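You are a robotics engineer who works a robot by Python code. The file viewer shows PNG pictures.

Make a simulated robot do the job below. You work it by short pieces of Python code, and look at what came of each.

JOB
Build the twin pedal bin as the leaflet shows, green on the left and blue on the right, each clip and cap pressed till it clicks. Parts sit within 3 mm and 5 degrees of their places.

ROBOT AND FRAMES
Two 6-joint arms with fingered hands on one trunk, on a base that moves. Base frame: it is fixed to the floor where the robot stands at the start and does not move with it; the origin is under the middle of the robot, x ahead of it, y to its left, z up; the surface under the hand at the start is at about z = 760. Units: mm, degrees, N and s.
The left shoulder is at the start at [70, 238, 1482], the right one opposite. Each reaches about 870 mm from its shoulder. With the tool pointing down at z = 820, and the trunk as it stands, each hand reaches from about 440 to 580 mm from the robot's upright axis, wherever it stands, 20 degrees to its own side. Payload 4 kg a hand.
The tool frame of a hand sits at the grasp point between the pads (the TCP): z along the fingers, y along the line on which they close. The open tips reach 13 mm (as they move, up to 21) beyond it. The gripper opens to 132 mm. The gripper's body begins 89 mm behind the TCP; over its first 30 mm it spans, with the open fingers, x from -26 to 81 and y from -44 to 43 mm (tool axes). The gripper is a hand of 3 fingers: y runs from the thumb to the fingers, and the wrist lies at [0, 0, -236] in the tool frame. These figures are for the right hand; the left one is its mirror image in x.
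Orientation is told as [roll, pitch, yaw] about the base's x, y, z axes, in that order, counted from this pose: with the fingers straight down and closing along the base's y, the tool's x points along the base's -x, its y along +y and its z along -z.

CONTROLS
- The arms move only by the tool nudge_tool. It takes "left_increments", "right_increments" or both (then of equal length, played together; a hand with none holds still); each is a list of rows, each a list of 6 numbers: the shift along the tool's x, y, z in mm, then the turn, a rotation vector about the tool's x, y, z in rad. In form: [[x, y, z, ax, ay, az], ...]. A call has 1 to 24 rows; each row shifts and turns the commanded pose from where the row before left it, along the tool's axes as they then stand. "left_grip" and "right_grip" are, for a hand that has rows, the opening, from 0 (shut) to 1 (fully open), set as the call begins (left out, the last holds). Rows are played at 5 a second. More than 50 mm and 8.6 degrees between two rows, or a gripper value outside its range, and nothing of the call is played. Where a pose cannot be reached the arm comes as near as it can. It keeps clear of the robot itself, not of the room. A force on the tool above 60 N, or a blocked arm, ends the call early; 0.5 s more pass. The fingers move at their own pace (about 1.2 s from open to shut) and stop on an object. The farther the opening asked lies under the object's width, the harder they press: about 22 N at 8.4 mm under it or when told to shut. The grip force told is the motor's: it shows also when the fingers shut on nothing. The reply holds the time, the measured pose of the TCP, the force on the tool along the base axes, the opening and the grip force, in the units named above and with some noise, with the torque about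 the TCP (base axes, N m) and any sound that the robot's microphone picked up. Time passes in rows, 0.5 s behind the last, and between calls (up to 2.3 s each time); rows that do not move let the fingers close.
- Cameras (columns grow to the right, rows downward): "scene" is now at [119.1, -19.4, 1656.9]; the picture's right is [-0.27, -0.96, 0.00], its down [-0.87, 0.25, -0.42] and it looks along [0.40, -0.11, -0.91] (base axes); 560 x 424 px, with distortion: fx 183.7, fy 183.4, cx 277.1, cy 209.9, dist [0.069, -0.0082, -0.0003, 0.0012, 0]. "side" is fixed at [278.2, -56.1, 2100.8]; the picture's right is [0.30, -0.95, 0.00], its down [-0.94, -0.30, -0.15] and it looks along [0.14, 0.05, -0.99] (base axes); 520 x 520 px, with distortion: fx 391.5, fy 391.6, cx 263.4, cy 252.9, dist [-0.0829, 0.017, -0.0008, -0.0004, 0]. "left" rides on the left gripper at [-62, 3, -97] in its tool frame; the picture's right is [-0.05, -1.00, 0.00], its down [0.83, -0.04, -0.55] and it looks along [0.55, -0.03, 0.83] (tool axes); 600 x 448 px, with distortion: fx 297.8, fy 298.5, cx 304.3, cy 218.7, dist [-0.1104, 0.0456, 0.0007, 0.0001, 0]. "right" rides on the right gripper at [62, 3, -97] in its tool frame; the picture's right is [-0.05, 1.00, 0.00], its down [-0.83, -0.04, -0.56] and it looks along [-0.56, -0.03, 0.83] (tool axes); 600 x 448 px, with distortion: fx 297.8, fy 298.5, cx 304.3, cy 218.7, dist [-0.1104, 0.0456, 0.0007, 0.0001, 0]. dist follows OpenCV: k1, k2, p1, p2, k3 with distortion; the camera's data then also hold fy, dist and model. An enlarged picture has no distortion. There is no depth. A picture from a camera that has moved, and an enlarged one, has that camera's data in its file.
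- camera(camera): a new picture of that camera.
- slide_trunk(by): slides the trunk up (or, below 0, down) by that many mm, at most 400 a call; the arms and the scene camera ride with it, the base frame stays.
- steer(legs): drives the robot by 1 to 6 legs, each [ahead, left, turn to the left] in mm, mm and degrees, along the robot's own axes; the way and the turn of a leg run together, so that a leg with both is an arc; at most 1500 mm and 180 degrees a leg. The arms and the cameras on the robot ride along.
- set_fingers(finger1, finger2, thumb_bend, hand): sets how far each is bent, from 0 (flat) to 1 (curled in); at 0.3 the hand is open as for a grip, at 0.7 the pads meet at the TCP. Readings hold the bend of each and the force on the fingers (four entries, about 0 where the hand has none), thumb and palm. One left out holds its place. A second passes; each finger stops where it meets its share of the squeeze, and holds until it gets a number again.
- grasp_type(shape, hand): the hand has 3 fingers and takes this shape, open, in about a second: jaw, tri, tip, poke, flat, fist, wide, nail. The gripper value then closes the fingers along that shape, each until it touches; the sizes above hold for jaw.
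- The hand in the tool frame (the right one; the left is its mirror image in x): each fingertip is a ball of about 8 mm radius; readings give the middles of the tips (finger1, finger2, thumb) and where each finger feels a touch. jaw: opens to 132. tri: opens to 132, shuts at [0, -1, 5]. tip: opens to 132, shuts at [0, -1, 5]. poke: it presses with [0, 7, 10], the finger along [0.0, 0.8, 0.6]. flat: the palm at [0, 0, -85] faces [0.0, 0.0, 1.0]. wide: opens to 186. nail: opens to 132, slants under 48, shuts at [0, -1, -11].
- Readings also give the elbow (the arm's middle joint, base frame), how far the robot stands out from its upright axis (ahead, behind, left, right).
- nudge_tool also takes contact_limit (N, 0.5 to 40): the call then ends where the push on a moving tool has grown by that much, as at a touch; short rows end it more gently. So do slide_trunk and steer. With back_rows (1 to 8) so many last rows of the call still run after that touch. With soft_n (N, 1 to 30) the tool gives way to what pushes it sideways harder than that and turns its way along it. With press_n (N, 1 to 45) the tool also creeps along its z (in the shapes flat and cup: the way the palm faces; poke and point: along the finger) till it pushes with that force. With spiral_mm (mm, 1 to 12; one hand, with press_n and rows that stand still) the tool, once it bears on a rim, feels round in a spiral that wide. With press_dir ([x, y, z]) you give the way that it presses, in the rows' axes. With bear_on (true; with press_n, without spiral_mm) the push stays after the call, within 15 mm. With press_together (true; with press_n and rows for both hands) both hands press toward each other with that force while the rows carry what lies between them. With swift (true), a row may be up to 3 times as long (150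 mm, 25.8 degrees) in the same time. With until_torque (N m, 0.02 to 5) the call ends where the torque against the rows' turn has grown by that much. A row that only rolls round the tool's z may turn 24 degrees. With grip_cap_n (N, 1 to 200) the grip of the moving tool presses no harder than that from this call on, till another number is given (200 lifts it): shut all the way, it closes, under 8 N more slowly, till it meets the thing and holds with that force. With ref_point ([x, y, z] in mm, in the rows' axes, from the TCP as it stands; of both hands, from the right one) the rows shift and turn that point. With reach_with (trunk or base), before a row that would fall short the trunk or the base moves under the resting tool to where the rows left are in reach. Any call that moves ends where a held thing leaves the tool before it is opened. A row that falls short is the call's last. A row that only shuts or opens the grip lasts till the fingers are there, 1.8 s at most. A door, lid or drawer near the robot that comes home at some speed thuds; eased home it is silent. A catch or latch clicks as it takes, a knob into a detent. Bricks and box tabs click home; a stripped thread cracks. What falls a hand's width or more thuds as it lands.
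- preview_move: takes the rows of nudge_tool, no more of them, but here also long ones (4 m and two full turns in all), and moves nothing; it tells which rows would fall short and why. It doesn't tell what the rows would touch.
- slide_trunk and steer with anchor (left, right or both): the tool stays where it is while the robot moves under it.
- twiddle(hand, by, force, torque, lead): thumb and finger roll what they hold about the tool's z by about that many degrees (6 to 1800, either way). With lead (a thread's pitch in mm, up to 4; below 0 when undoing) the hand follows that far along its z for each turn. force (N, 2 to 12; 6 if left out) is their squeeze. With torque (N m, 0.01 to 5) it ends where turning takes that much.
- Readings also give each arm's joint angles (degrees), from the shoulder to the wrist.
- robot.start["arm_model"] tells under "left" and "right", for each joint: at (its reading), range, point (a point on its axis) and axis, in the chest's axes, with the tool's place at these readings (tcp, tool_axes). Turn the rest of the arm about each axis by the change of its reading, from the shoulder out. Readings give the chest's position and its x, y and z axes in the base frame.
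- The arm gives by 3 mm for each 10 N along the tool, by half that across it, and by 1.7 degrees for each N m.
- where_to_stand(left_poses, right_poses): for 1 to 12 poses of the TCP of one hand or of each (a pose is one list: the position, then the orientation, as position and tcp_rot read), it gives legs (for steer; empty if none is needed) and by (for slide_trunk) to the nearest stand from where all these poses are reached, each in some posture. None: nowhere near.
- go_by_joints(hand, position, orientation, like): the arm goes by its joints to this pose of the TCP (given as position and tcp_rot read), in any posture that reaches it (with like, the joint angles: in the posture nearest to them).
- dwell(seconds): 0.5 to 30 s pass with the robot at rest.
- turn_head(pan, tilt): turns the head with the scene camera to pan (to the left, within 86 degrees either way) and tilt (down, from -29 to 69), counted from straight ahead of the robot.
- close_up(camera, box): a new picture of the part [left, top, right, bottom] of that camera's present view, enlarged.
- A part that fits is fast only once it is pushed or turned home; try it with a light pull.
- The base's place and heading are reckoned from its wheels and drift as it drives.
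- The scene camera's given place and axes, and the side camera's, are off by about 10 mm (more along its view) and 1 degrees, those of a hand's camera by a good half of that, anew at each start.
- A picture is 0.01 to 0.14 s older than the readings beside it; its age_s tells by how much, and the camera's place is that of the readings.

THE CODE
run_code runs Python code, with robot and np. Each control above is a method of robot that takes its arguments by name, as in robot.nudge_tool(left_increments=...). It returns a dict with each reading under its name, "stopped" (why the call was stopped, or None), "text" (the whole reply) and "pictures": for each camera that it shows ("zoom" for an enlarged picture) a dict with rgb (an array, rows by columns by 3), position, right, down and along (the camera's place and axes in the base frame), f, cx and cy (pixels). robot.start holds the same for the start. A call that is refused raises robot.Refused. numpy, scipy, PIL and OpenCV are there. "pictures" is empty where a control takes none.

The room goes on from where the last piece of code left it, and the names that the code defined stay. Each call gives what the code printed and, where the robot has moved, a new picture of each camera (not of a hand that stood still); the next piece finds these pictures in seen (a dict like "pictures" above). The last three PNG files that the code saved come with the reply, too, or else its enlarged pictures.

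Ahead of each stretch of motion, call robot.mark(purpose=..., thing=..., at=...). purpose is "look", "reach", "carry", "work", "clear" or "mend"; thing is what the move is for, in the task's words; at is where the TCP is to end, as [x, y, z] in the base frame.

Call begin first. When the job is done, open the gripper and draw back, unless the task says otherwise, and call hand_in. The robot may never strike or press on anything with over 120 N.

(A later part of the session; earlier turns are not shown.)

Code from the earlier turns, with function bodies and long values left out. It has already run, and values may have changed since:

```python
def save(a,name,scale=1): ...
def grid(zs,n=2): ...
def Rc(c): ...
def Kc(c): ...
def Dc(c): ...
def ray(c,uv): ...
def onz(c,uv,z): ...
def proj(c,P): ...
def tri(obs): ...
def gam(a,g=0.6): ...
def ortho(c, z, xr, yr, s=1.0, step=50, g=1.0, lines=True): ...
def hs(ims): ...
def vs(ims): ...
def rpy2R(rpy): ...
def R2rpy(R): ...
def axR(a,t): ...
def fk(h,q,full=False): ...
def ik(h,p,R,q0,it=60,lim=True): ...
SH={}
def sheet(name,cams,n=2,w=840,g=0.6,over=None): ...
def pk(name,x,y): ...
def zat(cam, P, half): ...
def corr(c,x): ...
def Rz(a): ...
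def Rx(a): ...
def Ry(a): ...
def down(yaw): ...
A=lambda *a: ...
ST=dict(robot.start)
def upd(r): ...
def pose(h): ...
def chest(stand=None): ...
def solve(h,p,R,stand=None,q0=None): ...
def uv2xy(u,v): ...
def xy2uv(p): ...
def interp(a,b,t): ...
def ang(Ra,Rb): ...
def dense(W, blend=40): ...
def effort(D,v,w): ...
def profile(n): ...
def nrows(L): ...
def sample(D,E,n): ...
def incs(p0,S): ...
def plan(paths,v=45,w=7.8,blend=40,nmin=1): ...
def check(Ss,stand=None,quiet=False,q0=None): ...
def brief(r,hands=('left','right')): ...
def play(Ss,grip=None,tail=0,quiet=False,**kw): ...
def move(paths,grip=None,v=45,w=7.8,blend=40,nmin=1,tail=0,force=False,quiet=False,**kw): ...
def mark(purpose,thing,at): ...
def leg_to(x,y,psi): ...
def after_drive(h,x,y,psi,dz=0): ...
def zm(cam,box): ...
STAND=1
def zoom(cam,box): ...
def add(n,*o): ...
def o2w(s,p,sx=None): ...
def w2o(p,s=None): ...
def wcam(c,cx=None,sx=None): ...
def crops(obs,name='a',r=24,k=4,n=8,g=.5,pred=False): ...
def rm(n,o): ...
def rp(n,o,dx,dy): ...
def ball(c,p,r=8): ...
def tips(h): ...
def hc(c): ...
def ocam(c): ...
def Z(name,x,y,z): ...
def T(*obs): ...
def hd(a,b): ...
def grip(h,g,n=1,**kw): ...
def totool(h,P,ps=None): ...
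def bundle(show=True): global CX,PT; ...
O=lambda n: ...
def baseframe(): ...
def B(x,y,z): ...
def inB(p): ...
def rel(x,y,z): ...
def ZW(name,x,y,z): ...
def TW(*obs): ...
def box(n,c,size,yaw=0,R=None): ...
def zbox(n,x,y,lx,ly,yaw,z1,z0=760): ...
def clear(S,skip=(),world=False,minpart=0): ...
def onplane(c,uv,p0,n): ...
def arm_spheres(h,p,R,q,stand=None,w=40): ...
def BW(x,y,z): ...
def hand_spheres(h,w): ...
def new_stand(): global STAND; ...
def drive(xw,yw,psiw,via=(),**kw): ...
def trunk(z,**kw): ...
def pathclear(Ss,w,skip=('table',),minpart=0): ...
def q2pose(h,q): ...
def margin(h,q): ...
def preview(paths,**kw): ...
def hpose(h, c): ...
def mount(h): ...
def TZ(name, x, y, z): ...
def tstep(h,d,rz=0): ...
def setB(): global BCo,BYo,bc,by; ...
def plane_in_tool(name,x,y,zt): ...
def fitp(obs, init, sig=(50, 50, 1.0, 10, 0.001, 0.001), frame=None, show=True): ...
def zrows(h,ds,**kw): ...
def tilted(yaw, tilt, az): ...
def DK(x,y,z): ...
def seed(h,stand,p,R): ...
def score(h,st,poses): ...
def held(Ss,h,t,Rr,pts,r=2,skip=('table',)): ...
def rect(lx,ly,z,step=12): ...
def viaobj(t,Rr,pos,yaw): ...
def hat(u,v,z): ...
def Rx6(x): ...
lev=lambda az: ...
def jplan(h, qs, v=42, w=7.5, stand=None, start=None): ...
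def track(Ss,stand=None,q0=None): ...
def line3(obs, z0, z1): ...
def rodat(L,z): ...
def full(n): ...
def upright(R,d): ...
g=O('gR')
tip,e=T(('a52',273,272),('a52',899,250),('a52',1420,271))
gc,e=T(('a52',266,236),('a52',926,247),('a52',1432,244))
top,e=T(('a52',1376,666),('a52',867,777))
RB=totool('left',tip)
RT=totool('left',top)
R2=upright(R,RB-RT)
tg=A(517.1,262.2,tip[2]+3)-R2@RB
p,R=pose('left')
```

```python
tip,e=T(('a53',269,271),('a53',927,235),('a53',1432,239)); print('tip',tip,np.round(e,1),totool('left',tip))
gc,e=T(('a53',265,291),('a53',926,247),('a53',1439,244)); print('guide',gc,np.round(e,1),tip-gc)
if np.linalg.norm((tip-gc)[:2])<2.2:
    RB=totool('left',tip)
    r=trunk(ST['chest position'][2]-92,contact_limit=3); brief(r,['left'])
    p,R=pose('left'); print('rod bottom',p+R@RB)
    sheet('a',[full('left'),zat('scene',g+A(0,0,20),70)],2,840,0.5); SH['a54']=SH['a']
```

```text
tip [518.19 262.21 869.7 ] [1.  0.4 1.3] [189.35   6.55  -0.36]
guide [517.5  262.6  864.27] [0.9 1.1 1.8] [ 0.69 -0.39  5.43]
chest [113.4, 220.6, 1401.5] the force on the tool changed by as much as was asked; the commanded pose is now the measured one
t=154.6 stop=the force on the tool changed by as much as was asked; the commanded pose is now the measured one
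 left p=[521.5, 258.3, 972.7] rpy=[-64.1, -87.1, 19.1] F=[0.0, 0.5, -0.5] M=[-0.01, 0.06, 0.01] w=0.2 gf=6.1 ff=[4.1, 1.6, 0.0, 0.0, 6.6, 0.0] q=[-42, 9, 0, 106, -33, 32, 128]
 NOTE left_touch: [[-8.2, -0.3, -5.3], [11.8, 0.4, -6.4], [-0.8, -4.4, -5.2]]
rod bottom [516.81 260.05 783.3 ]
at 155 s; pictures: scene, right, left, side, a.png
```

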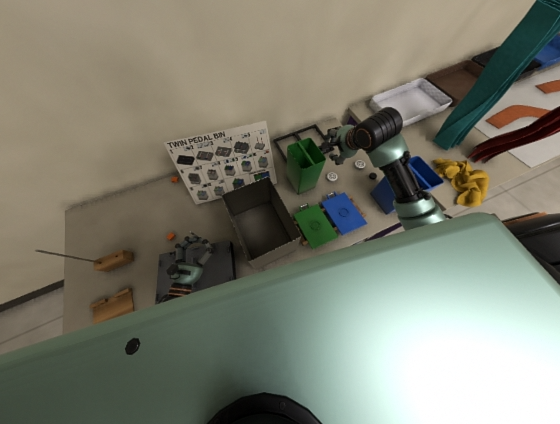

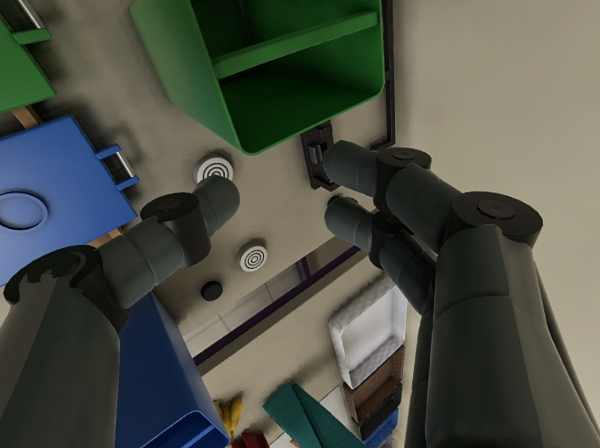

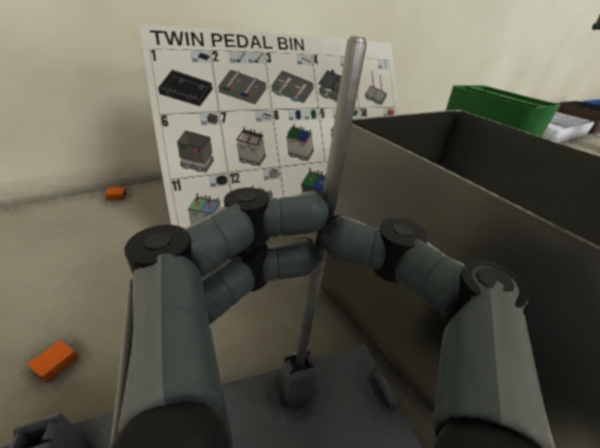

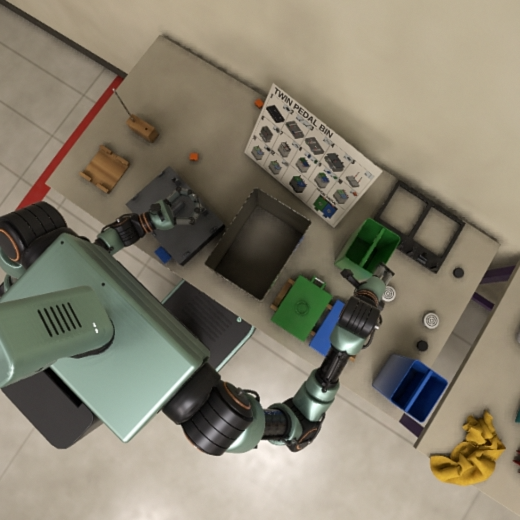

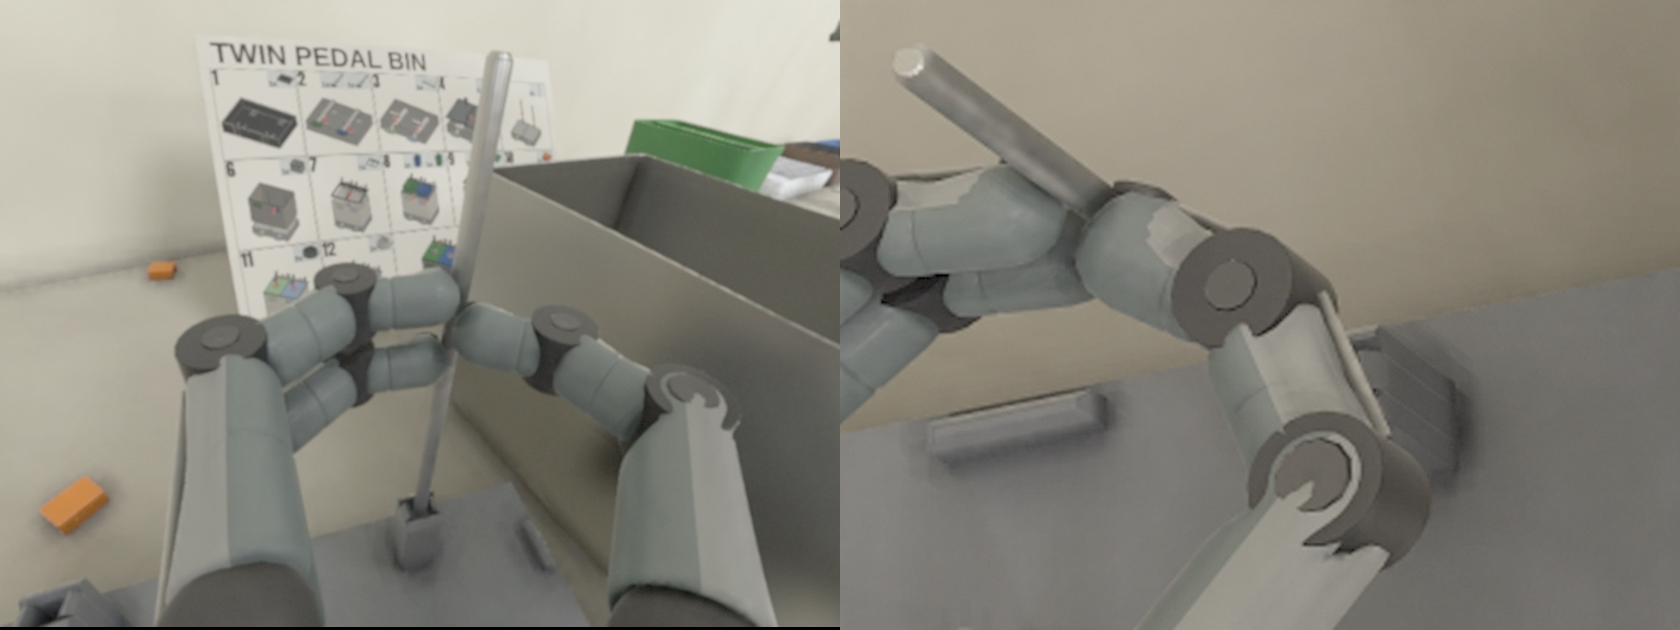

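```python
hL,e=T(('a47',914,520),('a47',527,1218),('a47',1466,1089)); print(hL,e)
LL=[hL,A(742.3,623.6,1025.5)]
p,R=pose('left')
zbox('rodR',*o2w(STAND,g)[:2],8,8,0,1046,783)
mark('clear','rod',p-R[:,2]*45)
r=grip('left',0.16)
p,R=pose('left'); Rp=lev(5); pre=rodat(LL,957)-Rp@A(0,-1.4,14)
W={'left':[(p-R[:,2]*50,R,25),(pre-Rp[:,2]*50+A(0,-20,0),lev(0),35),(pre,Rp)]}
Ss=preview(W,v=44); track(Ss); pathclear(Ss,30)
print(np.round([s[0] for s in Ss['left']]))
```

```text
[736.51 624.25 826.22] [1.7054428319190607, 0.637016182593542, 1.0754053614115056]
t=156.0 stop=None
 left p=[521.5, 258.1, 973.0] rpy=[-65.3, -87.2, 20.3] F=[0.4, -0.9, -0.1] M=[0.01, 0.03, -0.03] w=19.6 gf=0.0 ff=[0.1, 0.0, 0.1, 0.0, 0.1, 0.0] q=[-42, 9, 0, 106, -33, 32, 128]
 NOTE left_mean force: [0.02, 0.02, -0.2] | right_mean force: [-0.14, 0.04, -0.12] | left joints allow a turn about the tool's z of: [300.0, -40.0]
  tips [[-11.7, 17.9, -11.2], [11.8, 18.1, -10.3], [0.3, -19.5, -11.7]] bend [0.7, 0.69, 0.53]
left rows 13 margins [20, 18, 17, 18, 18, 19, 21, 22, 25, 28, 32, 36, 38] dq 14 q [-28.  38.   0.  78.  71.  40.  68.]
every row is in reach
left joints
 [[-44. -48. -49. -48. -48. -47. -45. -44. -41. -38. -34. -30. -28.]
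 [ 10.  15.  19.  22.  26.  29.  31.  34.  36.  37.  38.  38.  38.]
 [106. 106. 105. 103. 101.  99.  97.  94.  90.  87.  82.  79.  78.]
 [-30. -19.  -4.   9.  21.  32.  41.  50.  57.  63.  68.  70.  71.]
 [ 33.  35.  35.  35.  36.  38.  40.  41.  42.  43.  43.  41.  40.]
 [126. 118. 108.  99.  92.  86.  81.  77.  74.  72.  70.  69.  68.]]
left clearance [('rodL', (6, 0, 12)), ('rodR', (9, 0, 0)), ('rib', (51, 2, 2)), ('gL', (77, 0, 4))]
[[510. 270. 973.]
 [494. 301. 973.]
 [513. 337. 972.]
 [534. 371. 970.]
 [556. 406. 968.]
 [577. 440. 966.]
 [599. 475. 964.]
 [620. 510. 962.]
 [642. 544. 960.]
 [664. 579. 958.]
 [693. 607. 957.]
 [716. 619. 957.]
 [726. 624. 957.]]
at 156 s; pictures: scene, left, side
```

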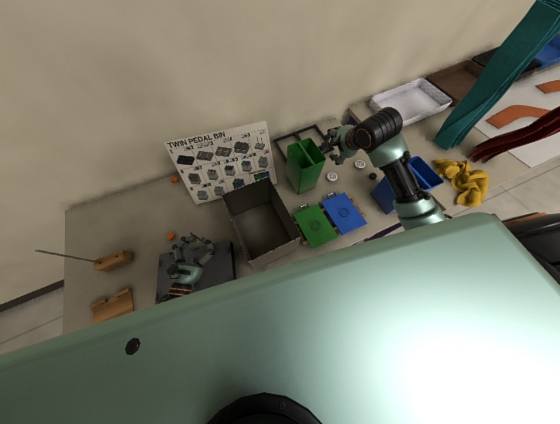

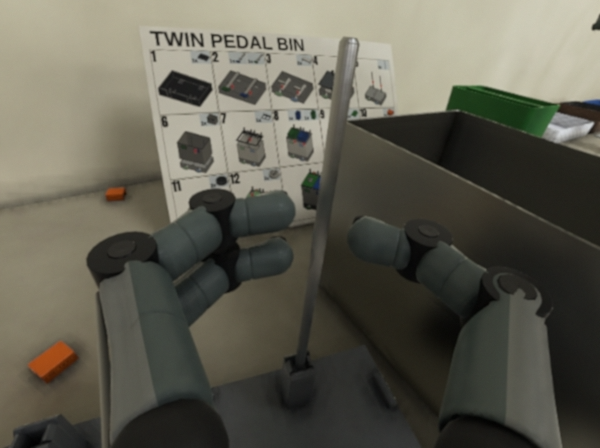

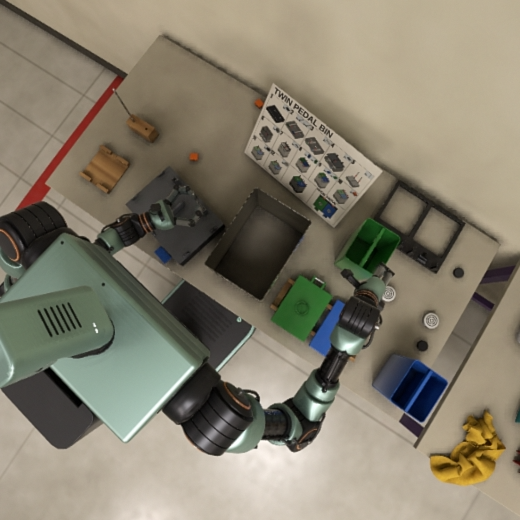

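```python
mark('reach','second rod',pre)
r=play(Ss)
p,R=pose('left')
sheet('a',[full('left'),zm('left',[230,290,390,410]),zat('side',o2w(STAND,p+A(0,0,-20)),110),zat('scene',p+A(0,0,-30),170)],2,840); SH['a55']=SH['a']
```

```text
t=159.2 stop=None
 left p=[728.9, 625.6, 957.0] rpy=[-121.2, -89.8, 126.2] F=[0.4, 0.4, -0.4] M=[0.04, 0.05, 0.02] w=19.7 gf=0.0 ff=[0.0, 0.0, 0.0, 0.0, 0.0, 0.0] q=[-28, 39, 0, 78, 71, 41, 69]
 NOTE left joints allow a turn about the tool's z of: [240.0, -100.0]
at 159 s; pictures: scene, left, side, a.png
```

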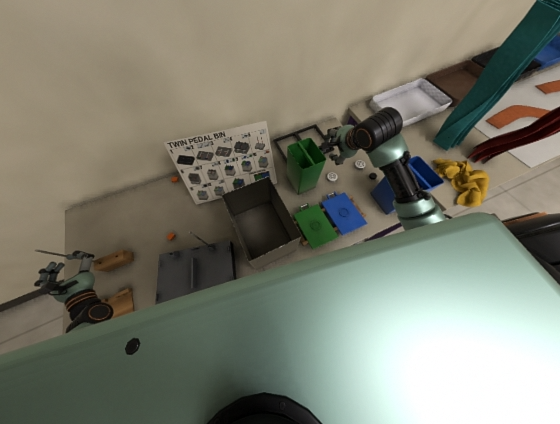

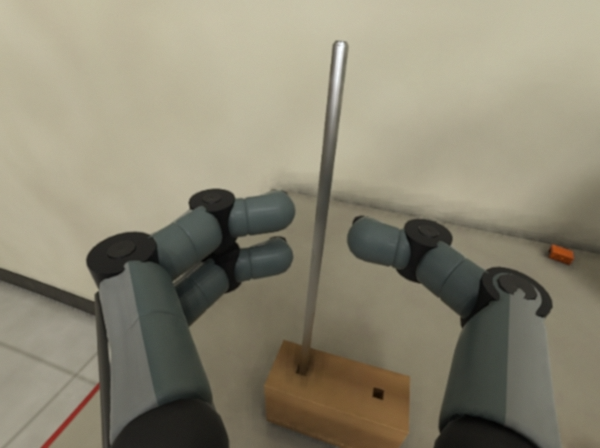

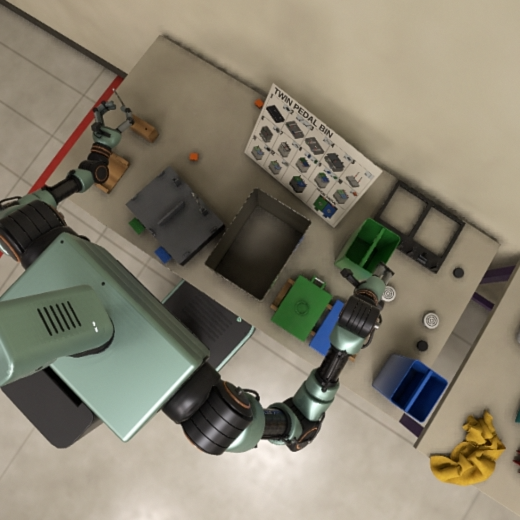

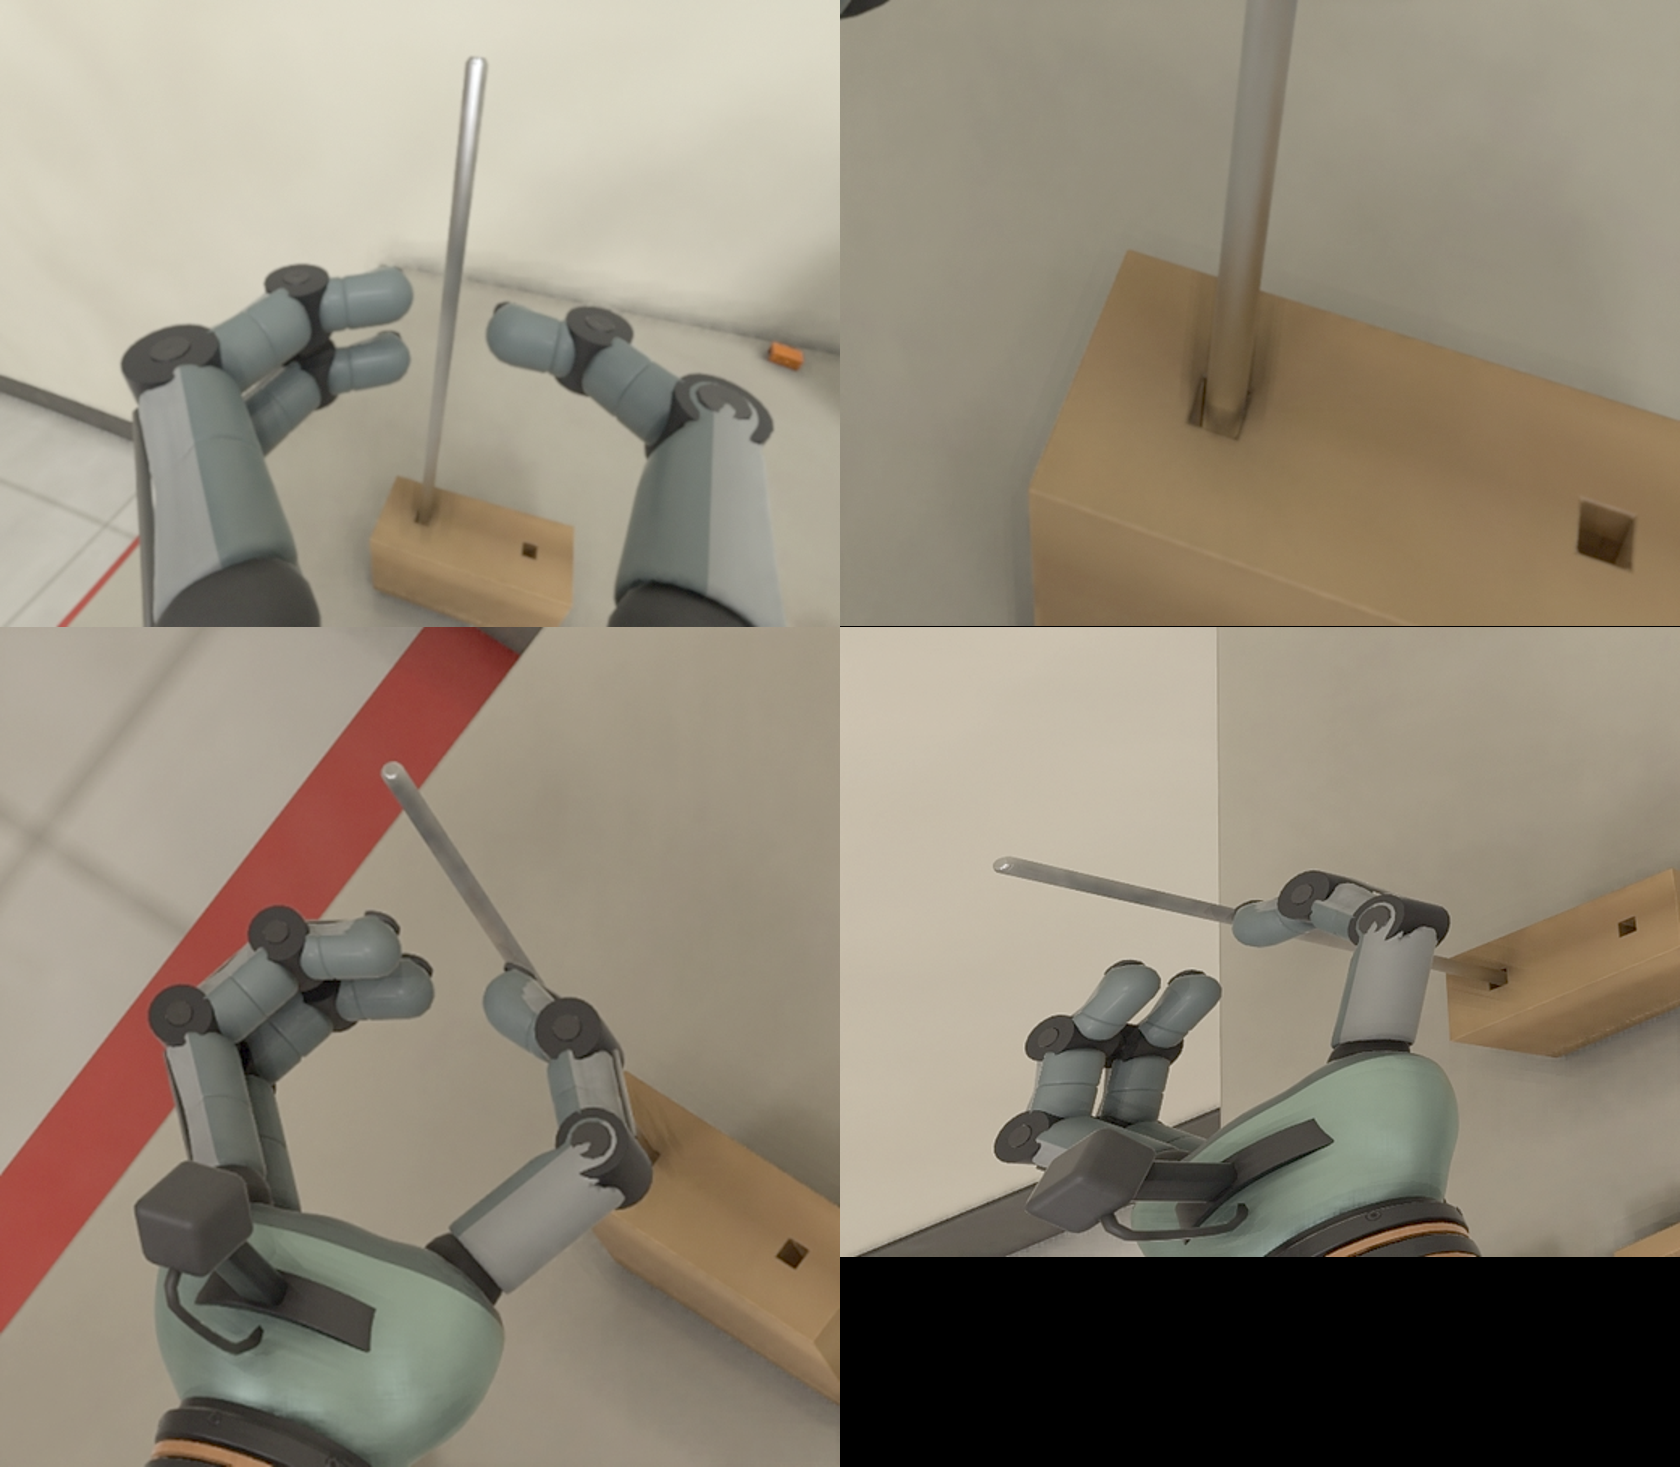

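```python
top,e=T(('a55',477,61),('a55',392,772),('a55',1002,865)); print('top',top,np.round(e,1))
L=line3([(('a55',477,61),('a55',1228,385)),(('a55',392,772),('a55',520,963)),(('a55',1002,865),('a55',1470,971))],824,1026)
hR,e=T(('a55',1606,534),('a55',793,1254),('a55',1627,927)); print('holeR',hR,np.round(e,1))
hL,e=T(('a55',1221,406),('a55',1497,979)); print('holeL',hL,np.round(e,1))
p,R=pose('left'); print(totool('left',rodat(L,957)))
tp_=rodat(L,957)-R@A(0,-1.6,-8.8)
mark('reach','second rod',tp_)
r=move({'left':[(tp_,R)]},nmin=3); d=totool('left',rodat(L,957)); print(d)
if -10.5<d[2]<-7.3:
    r=grip('left',0,1,grip_cap_n=6); print(r['left_touch'])
```

```text
top [ 741.94  623.47 1026.3 ] [0.4 0.3 0.4]
  line at [740.66 626.36 824.  ] res [ 0.02  0.06 -0.07]
  line at [ 742.31  623.76 1026.  ] res [-0.09 -0.26  0.32]
holeR [726.93 572.45 820.3 ] [0.1 0.2 0.3]
holeL [739.61 627.02 820.5 ] [0.4 0.4]
[ 0.03 -2.07 12.71]
t=160.8 stop=None
 left p=[751.3, 626.7, 956.8] rpy=[-121.0, -89.7, 125.9] F=[-0.5, -0.2, -0.2] M=[-0.01, 0.0, -0.01] w=19.7 gf=0.0 ff=[0.0, 0.0, 0.0, 0.0, 0.0, 0.0] q=[-24, 38, 0, 74, 68, 39, 71]
 NOTE left joints allow a turn about the tool's z of: [240.0, -100.0]
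[-0.22 -1.23 -9.69]
t=162.1 stop=None
 left p=[751.3, 626.5, 956.9] rpy=[-122.6, -89.7, 127.4] F=[0.4, -0.5, -0.1] M=[0.03, -0.03, -0.01] w=3.0 gf=5.7 ff=[1.2, 2.1, 0.1, 0.0, 3.1, 0.0] q=[-24, 38, 0, 74, 68, 39, 71]
 NOTE left_mean force: [0.16, -0.13, 0.34] | left_touch: [[-11.1, 1.1, -10.4], [11.6, 2.0, -11.5], [0.5, -4.0, -10.8]] | right_mean force: [0.02, -0.09, 0.04] | left joints allow a turn about the tool's z of: [240.0, -100.0]
  tips [[-11.9, 8.0, -11.3], [12.0, 8.0, -10.3], [-0.2, -12.4, -12.1]] bend [0.75, 0.74, 0.89]
[[-11.1, 1.1, -10.4], [11.6, 2.0, -11.5], [0.5, -4.0, -10.8]]
at 162 s; pictures: scene, left, side
```

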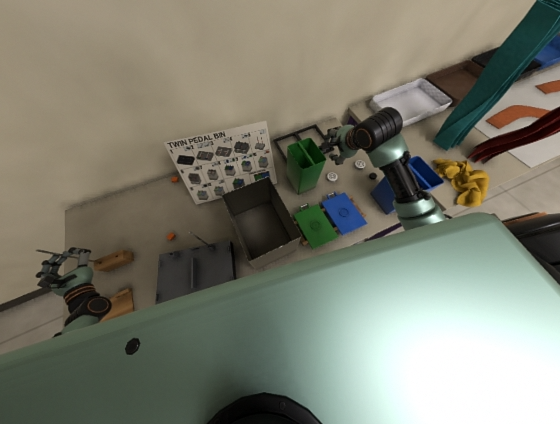

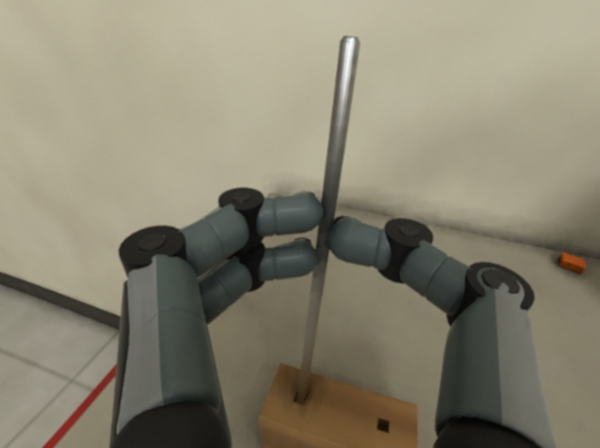

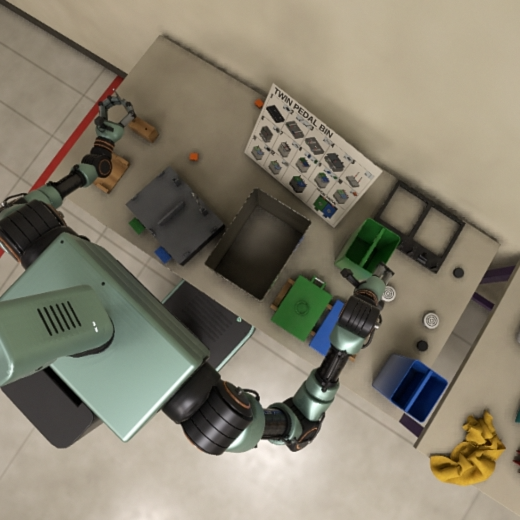

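```python
p,R=pose('left')
mark('mend','second rod',p-R[:,2]*2.2)
r=play({'left':[(p,R),(p-R[:,2]*1.1,R),(p-R[:,2]*2.2,R)]},grip={'left':0.085}); print(totool('left',rodat(L,957)))
r=grip('left',0,1,grip_cap_n=6); print(r['left_touch'])
```

```text
t=163.6 stop=None
 left p=[747.0, 623.9, 958.3] rpy=[-121.7, -89.8, 126.6] F=[-0.6, 0.5, 0.1] M=[-0.03, 0.01, 0.01] w=10.3 gf=0.1 ff=[0.0, 0.0, 0.0, 0.1, 0.0, 0.2] q=[-25, 38, 0, 75, 69, 39, 70]
 NOTE left joints allow a turn about the tool's z of: [240.0, -100.0]
[ 1.29  1.2  -5.17]
t=164.9 stop=None
 left p=[746.6, 624.1, 958.1] rpy=[-122.7, -89.9, 127.5] F=[-0.9, -1.0, -0.6] M=[0.03, 0.02, 0.02] w=0.0 gf=5.9 ff=[2.4, 2.9, 0.1, 0.0, 4.5, 0.0] q=[-25, 38, 0, 75, 69, 39, 70]
 NOTE left_mean force: [-0.31, 0.37, 0.27] | left_touch: [[-9.8, 2.4, -4.6], [13.2, 2.9, -6.4], [-4.1, -2.9, -5.2]] | right_mean force: [0.04, -0.05, 0.2] | left joints allow a turn about the tool's z of: [240.0, -100.0]
  tips [[-12.0, 7.4, -11.0], [12.0, 7.2, -10.7], [0.2, -9.0, -12.1]] bend [0.75, 0.75, 0.88]
[[-9.8, 2.4, -4.6], [13.2, 2.9, -6.4], [-4.1, -2.9, -5.2]]
at 165 s; pictures: scene, left, side
```

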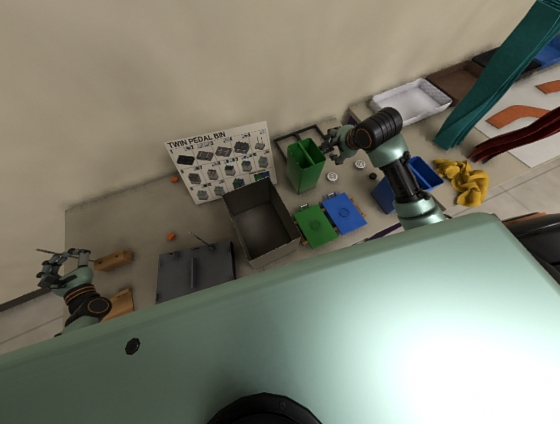

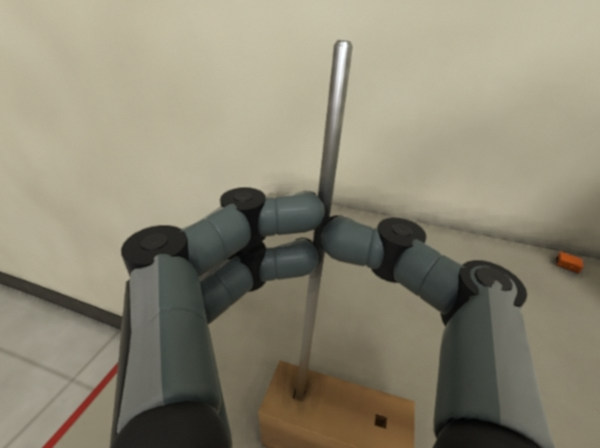

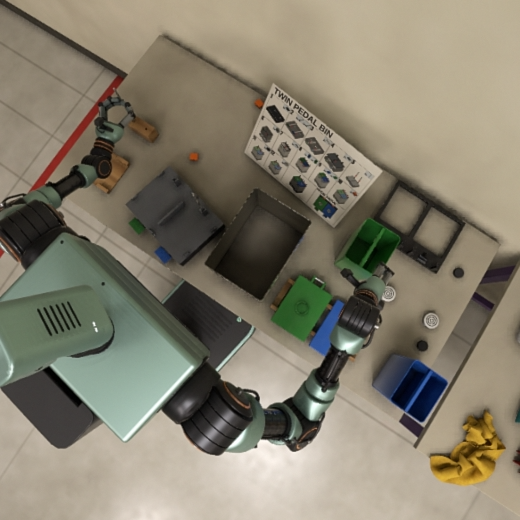

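```python
p,R=pose('left'); g_=p+R@A(0,-1.5,-8)
c1=[zm('left',[275,180,375,280]),zm('left',[280,10,440,130]),zat('scene',g_,40)]
mark('carry','second rod',p+A(0,0,90))
r=trunk(ST['chest position'][2]+40,contact_limit=3); brief(r,['left']); print(r['left_fingertips'])
p,R=pose('left'); g_=p+R@A(0,-1.5,-8)
sheet('a',c1+[zm('left',[275,180,375,280]),zm('left',[280,10,440,130]),zat('scene',g_,40)],3,560,0.5)
```

```text
chest [115.2, 221.5, 1439.4] None
t=167.9 stop=None
 left p=[747.6, 624.7, 998.1] rpy=[-119.7, -89.9, 124.5] F=[0.6, 0.9, -0.9] M=[0.02, 0.02, -0.02] w=0.0 gf=6.0 ff=[2.4, 3.0, 0.0, 0.1, 4.8, 0.1] q=[-25, 38, 0, 75, 70, 39, 70]
 NOTE left_touch: [[-9.6, 2.1, -5.8], [13.5, 2.1, -5.8], [-2.4, -3.6, -4.4]]
[[-12.0, 7.4, -11.0], [12.0, 7.2, -10.7], [0.2, -9.0, -12.1]]
at 168 s; pictures: scene, right, left, side, a.png
```

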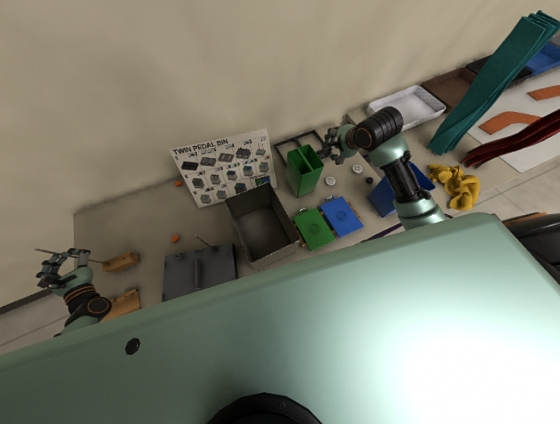

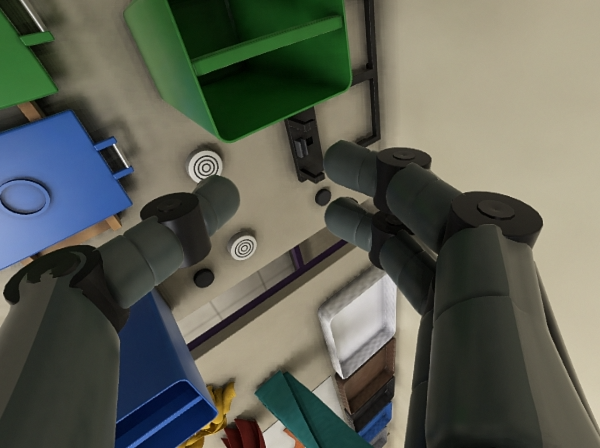

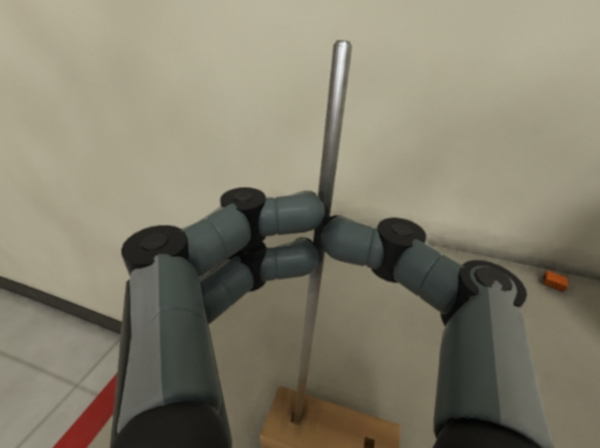

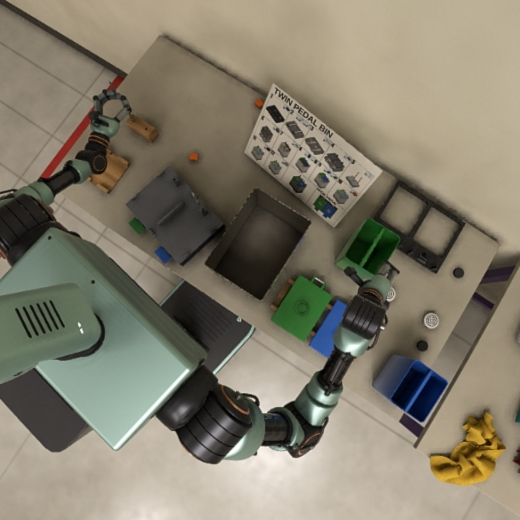

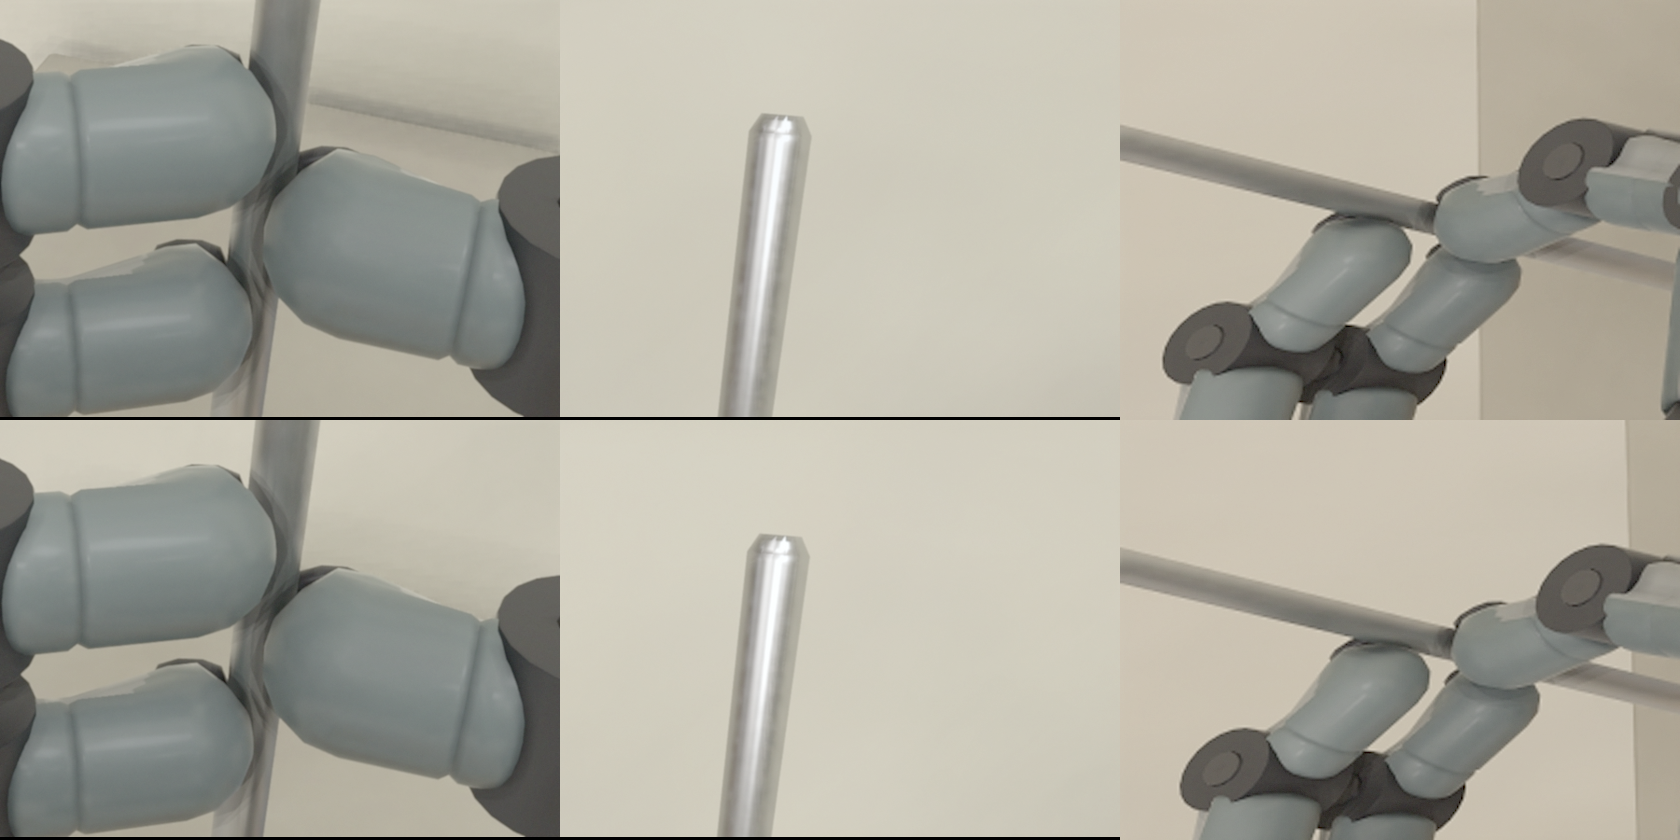

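```python
g=O('gL'); RB=A(190,0.5,-5); RT=A(-69,-1,-5.5)
Rg=lev(-25); tg=g+A(0,0,13)-Rg@RB
mark('carry','second rod',tg)
r=trunk(1492)
p,R=pose('left'); print(p+R@RB)
W={'left':[(p+A(-25,-35,32),lev(0),40),(tg+A(22,32,10),lev(-21),30),(tg,Rg)]}
Ss=preview(W,v=36,w=6); pathclear(Ss,6,skip=('table','rodL'))
held(Ss,'left',A(0,0,0),np.eye(3),[RT+(RB-RT)*k for k in np.linspace(0,1,30)],3,skip=('table','rodL'))
if check(Ss,quiet=True):
    r=play(Ss); print(r['left_fingertips'])
    p,R=pose('left')
    sheet('a',[zm('left',[245,365,345,440]),zat('side',o2w(STAND,g+A(0,0,10)),40),zat('scene',g+A(0,0,10),50),zat('scene',p+A(0,0,50),90),zat('side',o2w(STAND,p+A(0,0,40)),70),zm('left',[280,10,440,130])],3,560,0.5); SH['a56']=SH['a']
```

```text
chest [114.3, 221.7, 1493.6] None
[743.17 623.94 859.59]
left rows 11 margins [37, 35, 31, 29, 27, 25, 24, 23, 22, 22, 22] dq 10 q [-44.  22.   0. 104.  24.  31.  85.]
every row is in reach
left clearance [('rodR', (93, 1, 10)), ('rib', (162, 2, 10)), ('gL', (164, 2, 10)), ('block', (187, 2, 0))]
held clearance [('gL', (9, 10)), ('block', (43, 0)), ('bin', (56, 10)), ('rib', (72, 10))]
t=171.9 stop=None
 left p=[582.9, 383.4, 1074.3] rpy=[18.6, -89.7, -43.8] F=[-0.2, 0.2, 0.6] M=[-0.01, -0.02, -0.01] w=0.0 gf=6.6 ff=[3.5, 2.2, 0.0, 0.1, 5.6, 0.0] q=[-45, 22, 0, 105, 25, 30, 84]
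 NOTE left_touch: [[-9.3, 0.5, -5.1], [11.9, 2.2, -6.4], [-1.6, -3.0, -5.2]] | left joints allow a turn about the tool's z of: [250.0, -80.0]
[[-12.0, 7.4, -11.0], [12.5, 7.7, -9.8], [0.2, -9.0, -12.1]]
at 172 s; pictures: scene, right, left, side, a.png
```

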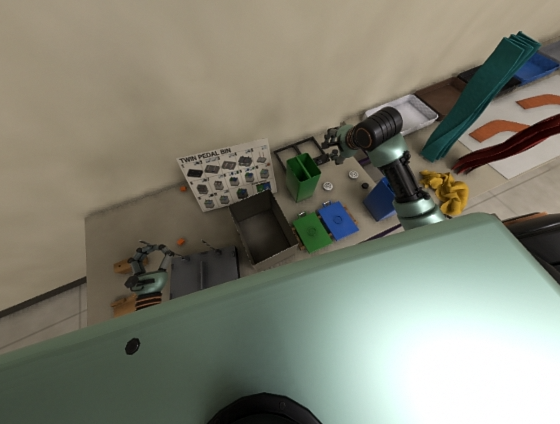

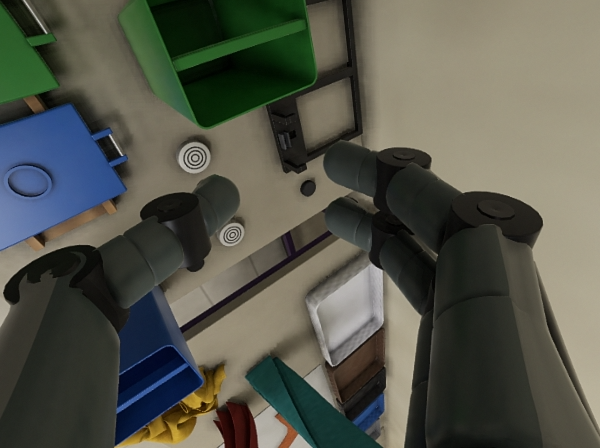

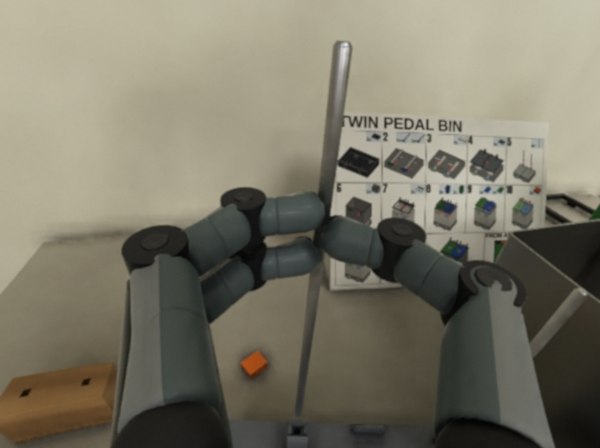

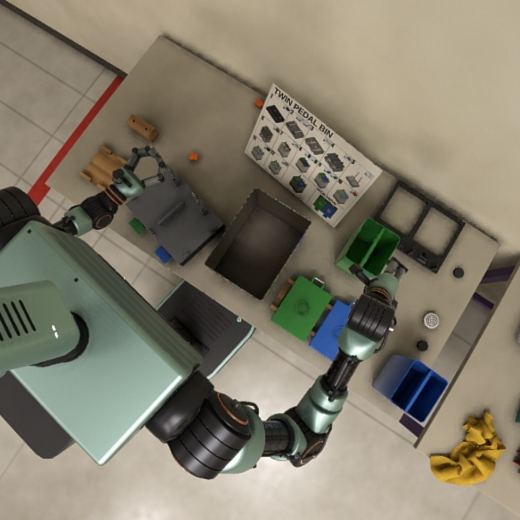

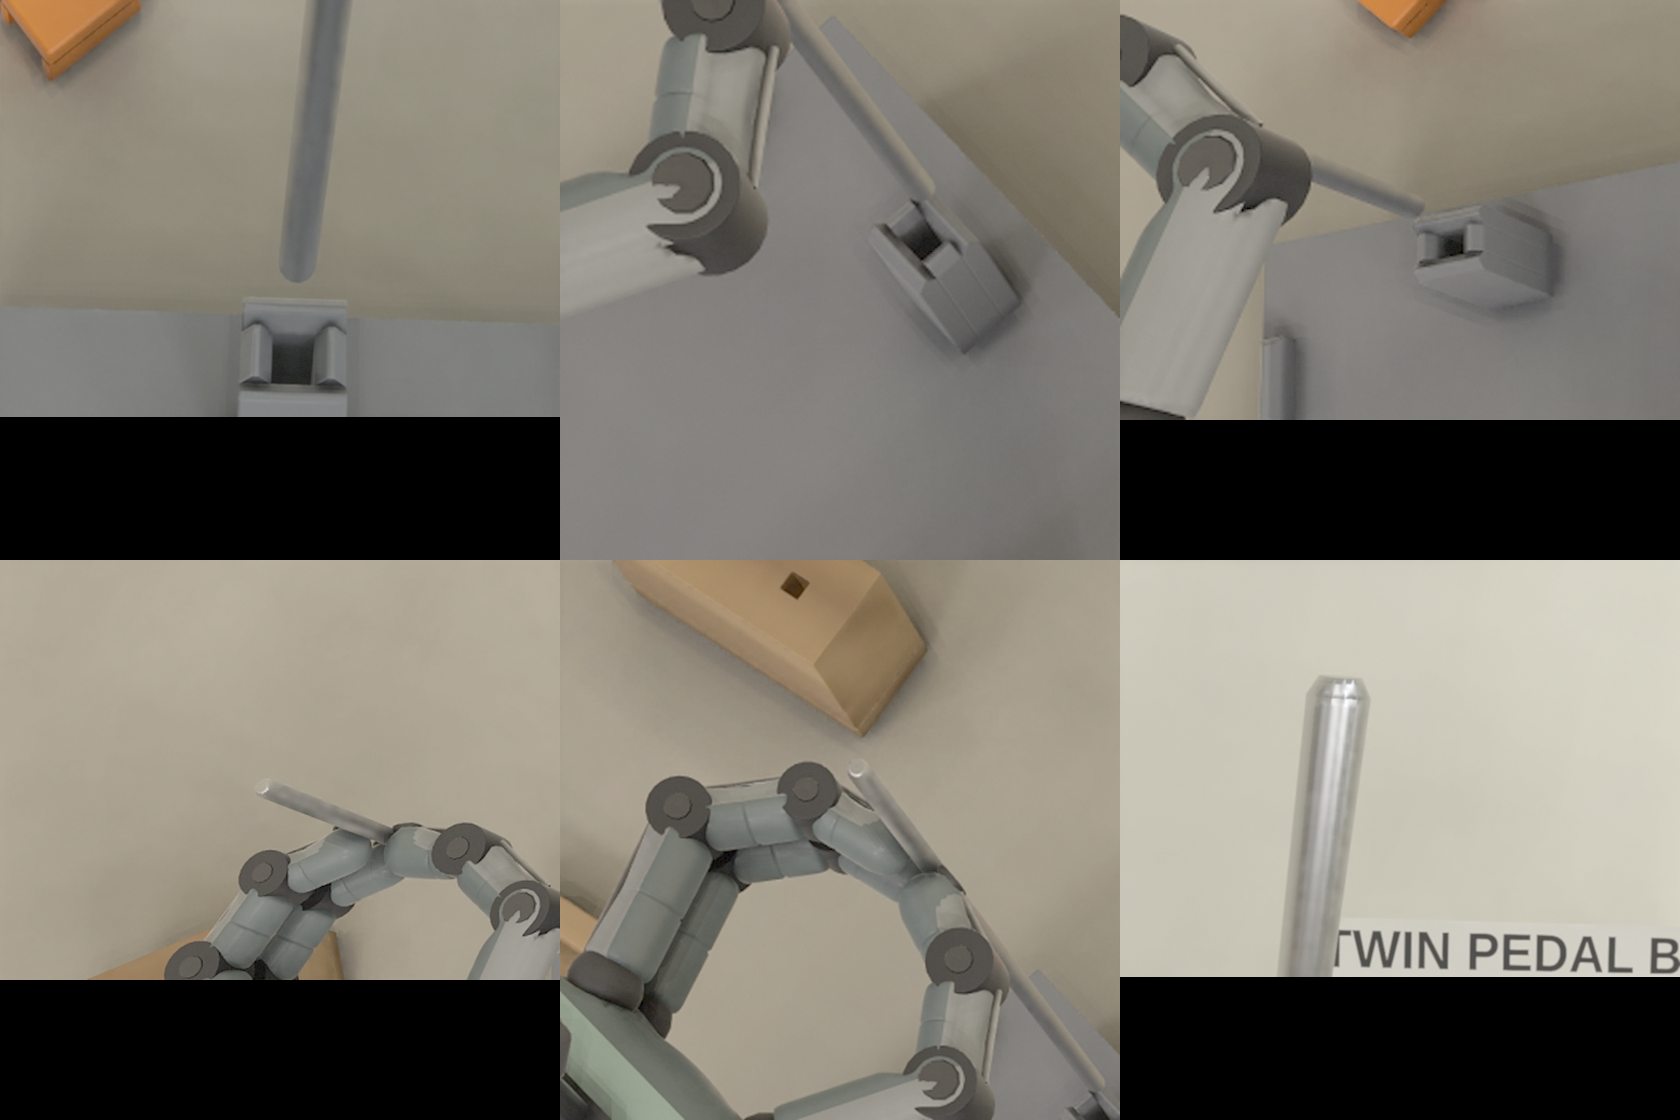

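```python
tip,e=T(('a56',297,264),('a56',923,187),('a56',1413,208)); print('tip',tip,np.round(e,1),totool('left',tip))
gc,e=T(('a56',293,348),('a56',922,243),('a56',1450,240)); print('guide',gc,np.round(e,1),g)
top,e=T(('a56',1338,680),('a56',857,768),('a56',263,789)); print('top',top,np.round(e,1),totool('left',top))
print(tip-gc,top-gc)
```

```text
tip [584.14 385.74 886.48] [1.2 0.7 0.6] [187.82   2.33   1.05]
guide [578.48 387.4  868.86] [0.4 0.8 0.9] [579.01 387.16 871.17]
top [ 577.24  383.9  1144.04] [0.1 0.3 0.3] [-69.71  -1.84  -5.68]
[ 5.66 -1.66 17.62] [ -1.24  -3.51 275.18]
at 172 s; pictures: none, as the robot has not moved
```

```python
p,R=pose('left'); RB=totool('left',tip); RT=totool('left',top)
R2=upright(R,RB-RT); tg=A(gc[0]+0.7,gc[1]-0.3,878.5)-R2@RB
mark('carry','second rod',tg)
r=move({'left':[(tg,R2)]},nmin=3)
p,R=pose('left'); print(p+R@RB)
sheet('a',[zm('left',[245,365,345,440]),zat('side',o2w(STAND,g+A(0,0,10)),40),zat('scene',g+A(0,0,10),50)],3,560,0.5); SH['a57']=SH['a']
```

```text
t=172.8 stop=None
 left p=[582.6, 388.0, 1065.6] rpy=[-34.8, -88.4, 9.6] F=[0.1, -0.8, -0.8] M=[0.02, 0.01, -0.01] w=0.0 gf=6.0 ff=[3.6, 2.2, 0.0, 0.0, 5.6, 0.0] q=[-44, 23, 0, 104, 25, 30, 86]
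 NOTE left_touch: [[-8.9, 0.5, -4.6], [11.8, 1.8, -6.6], [-1.5, -3.5, -5.1]] | left joints allow a turn about the tool's z of: [250.0, -80.0]
[579.37 388.79 877.79]
at 173 s; pictures: scene, left, side, a.png
```

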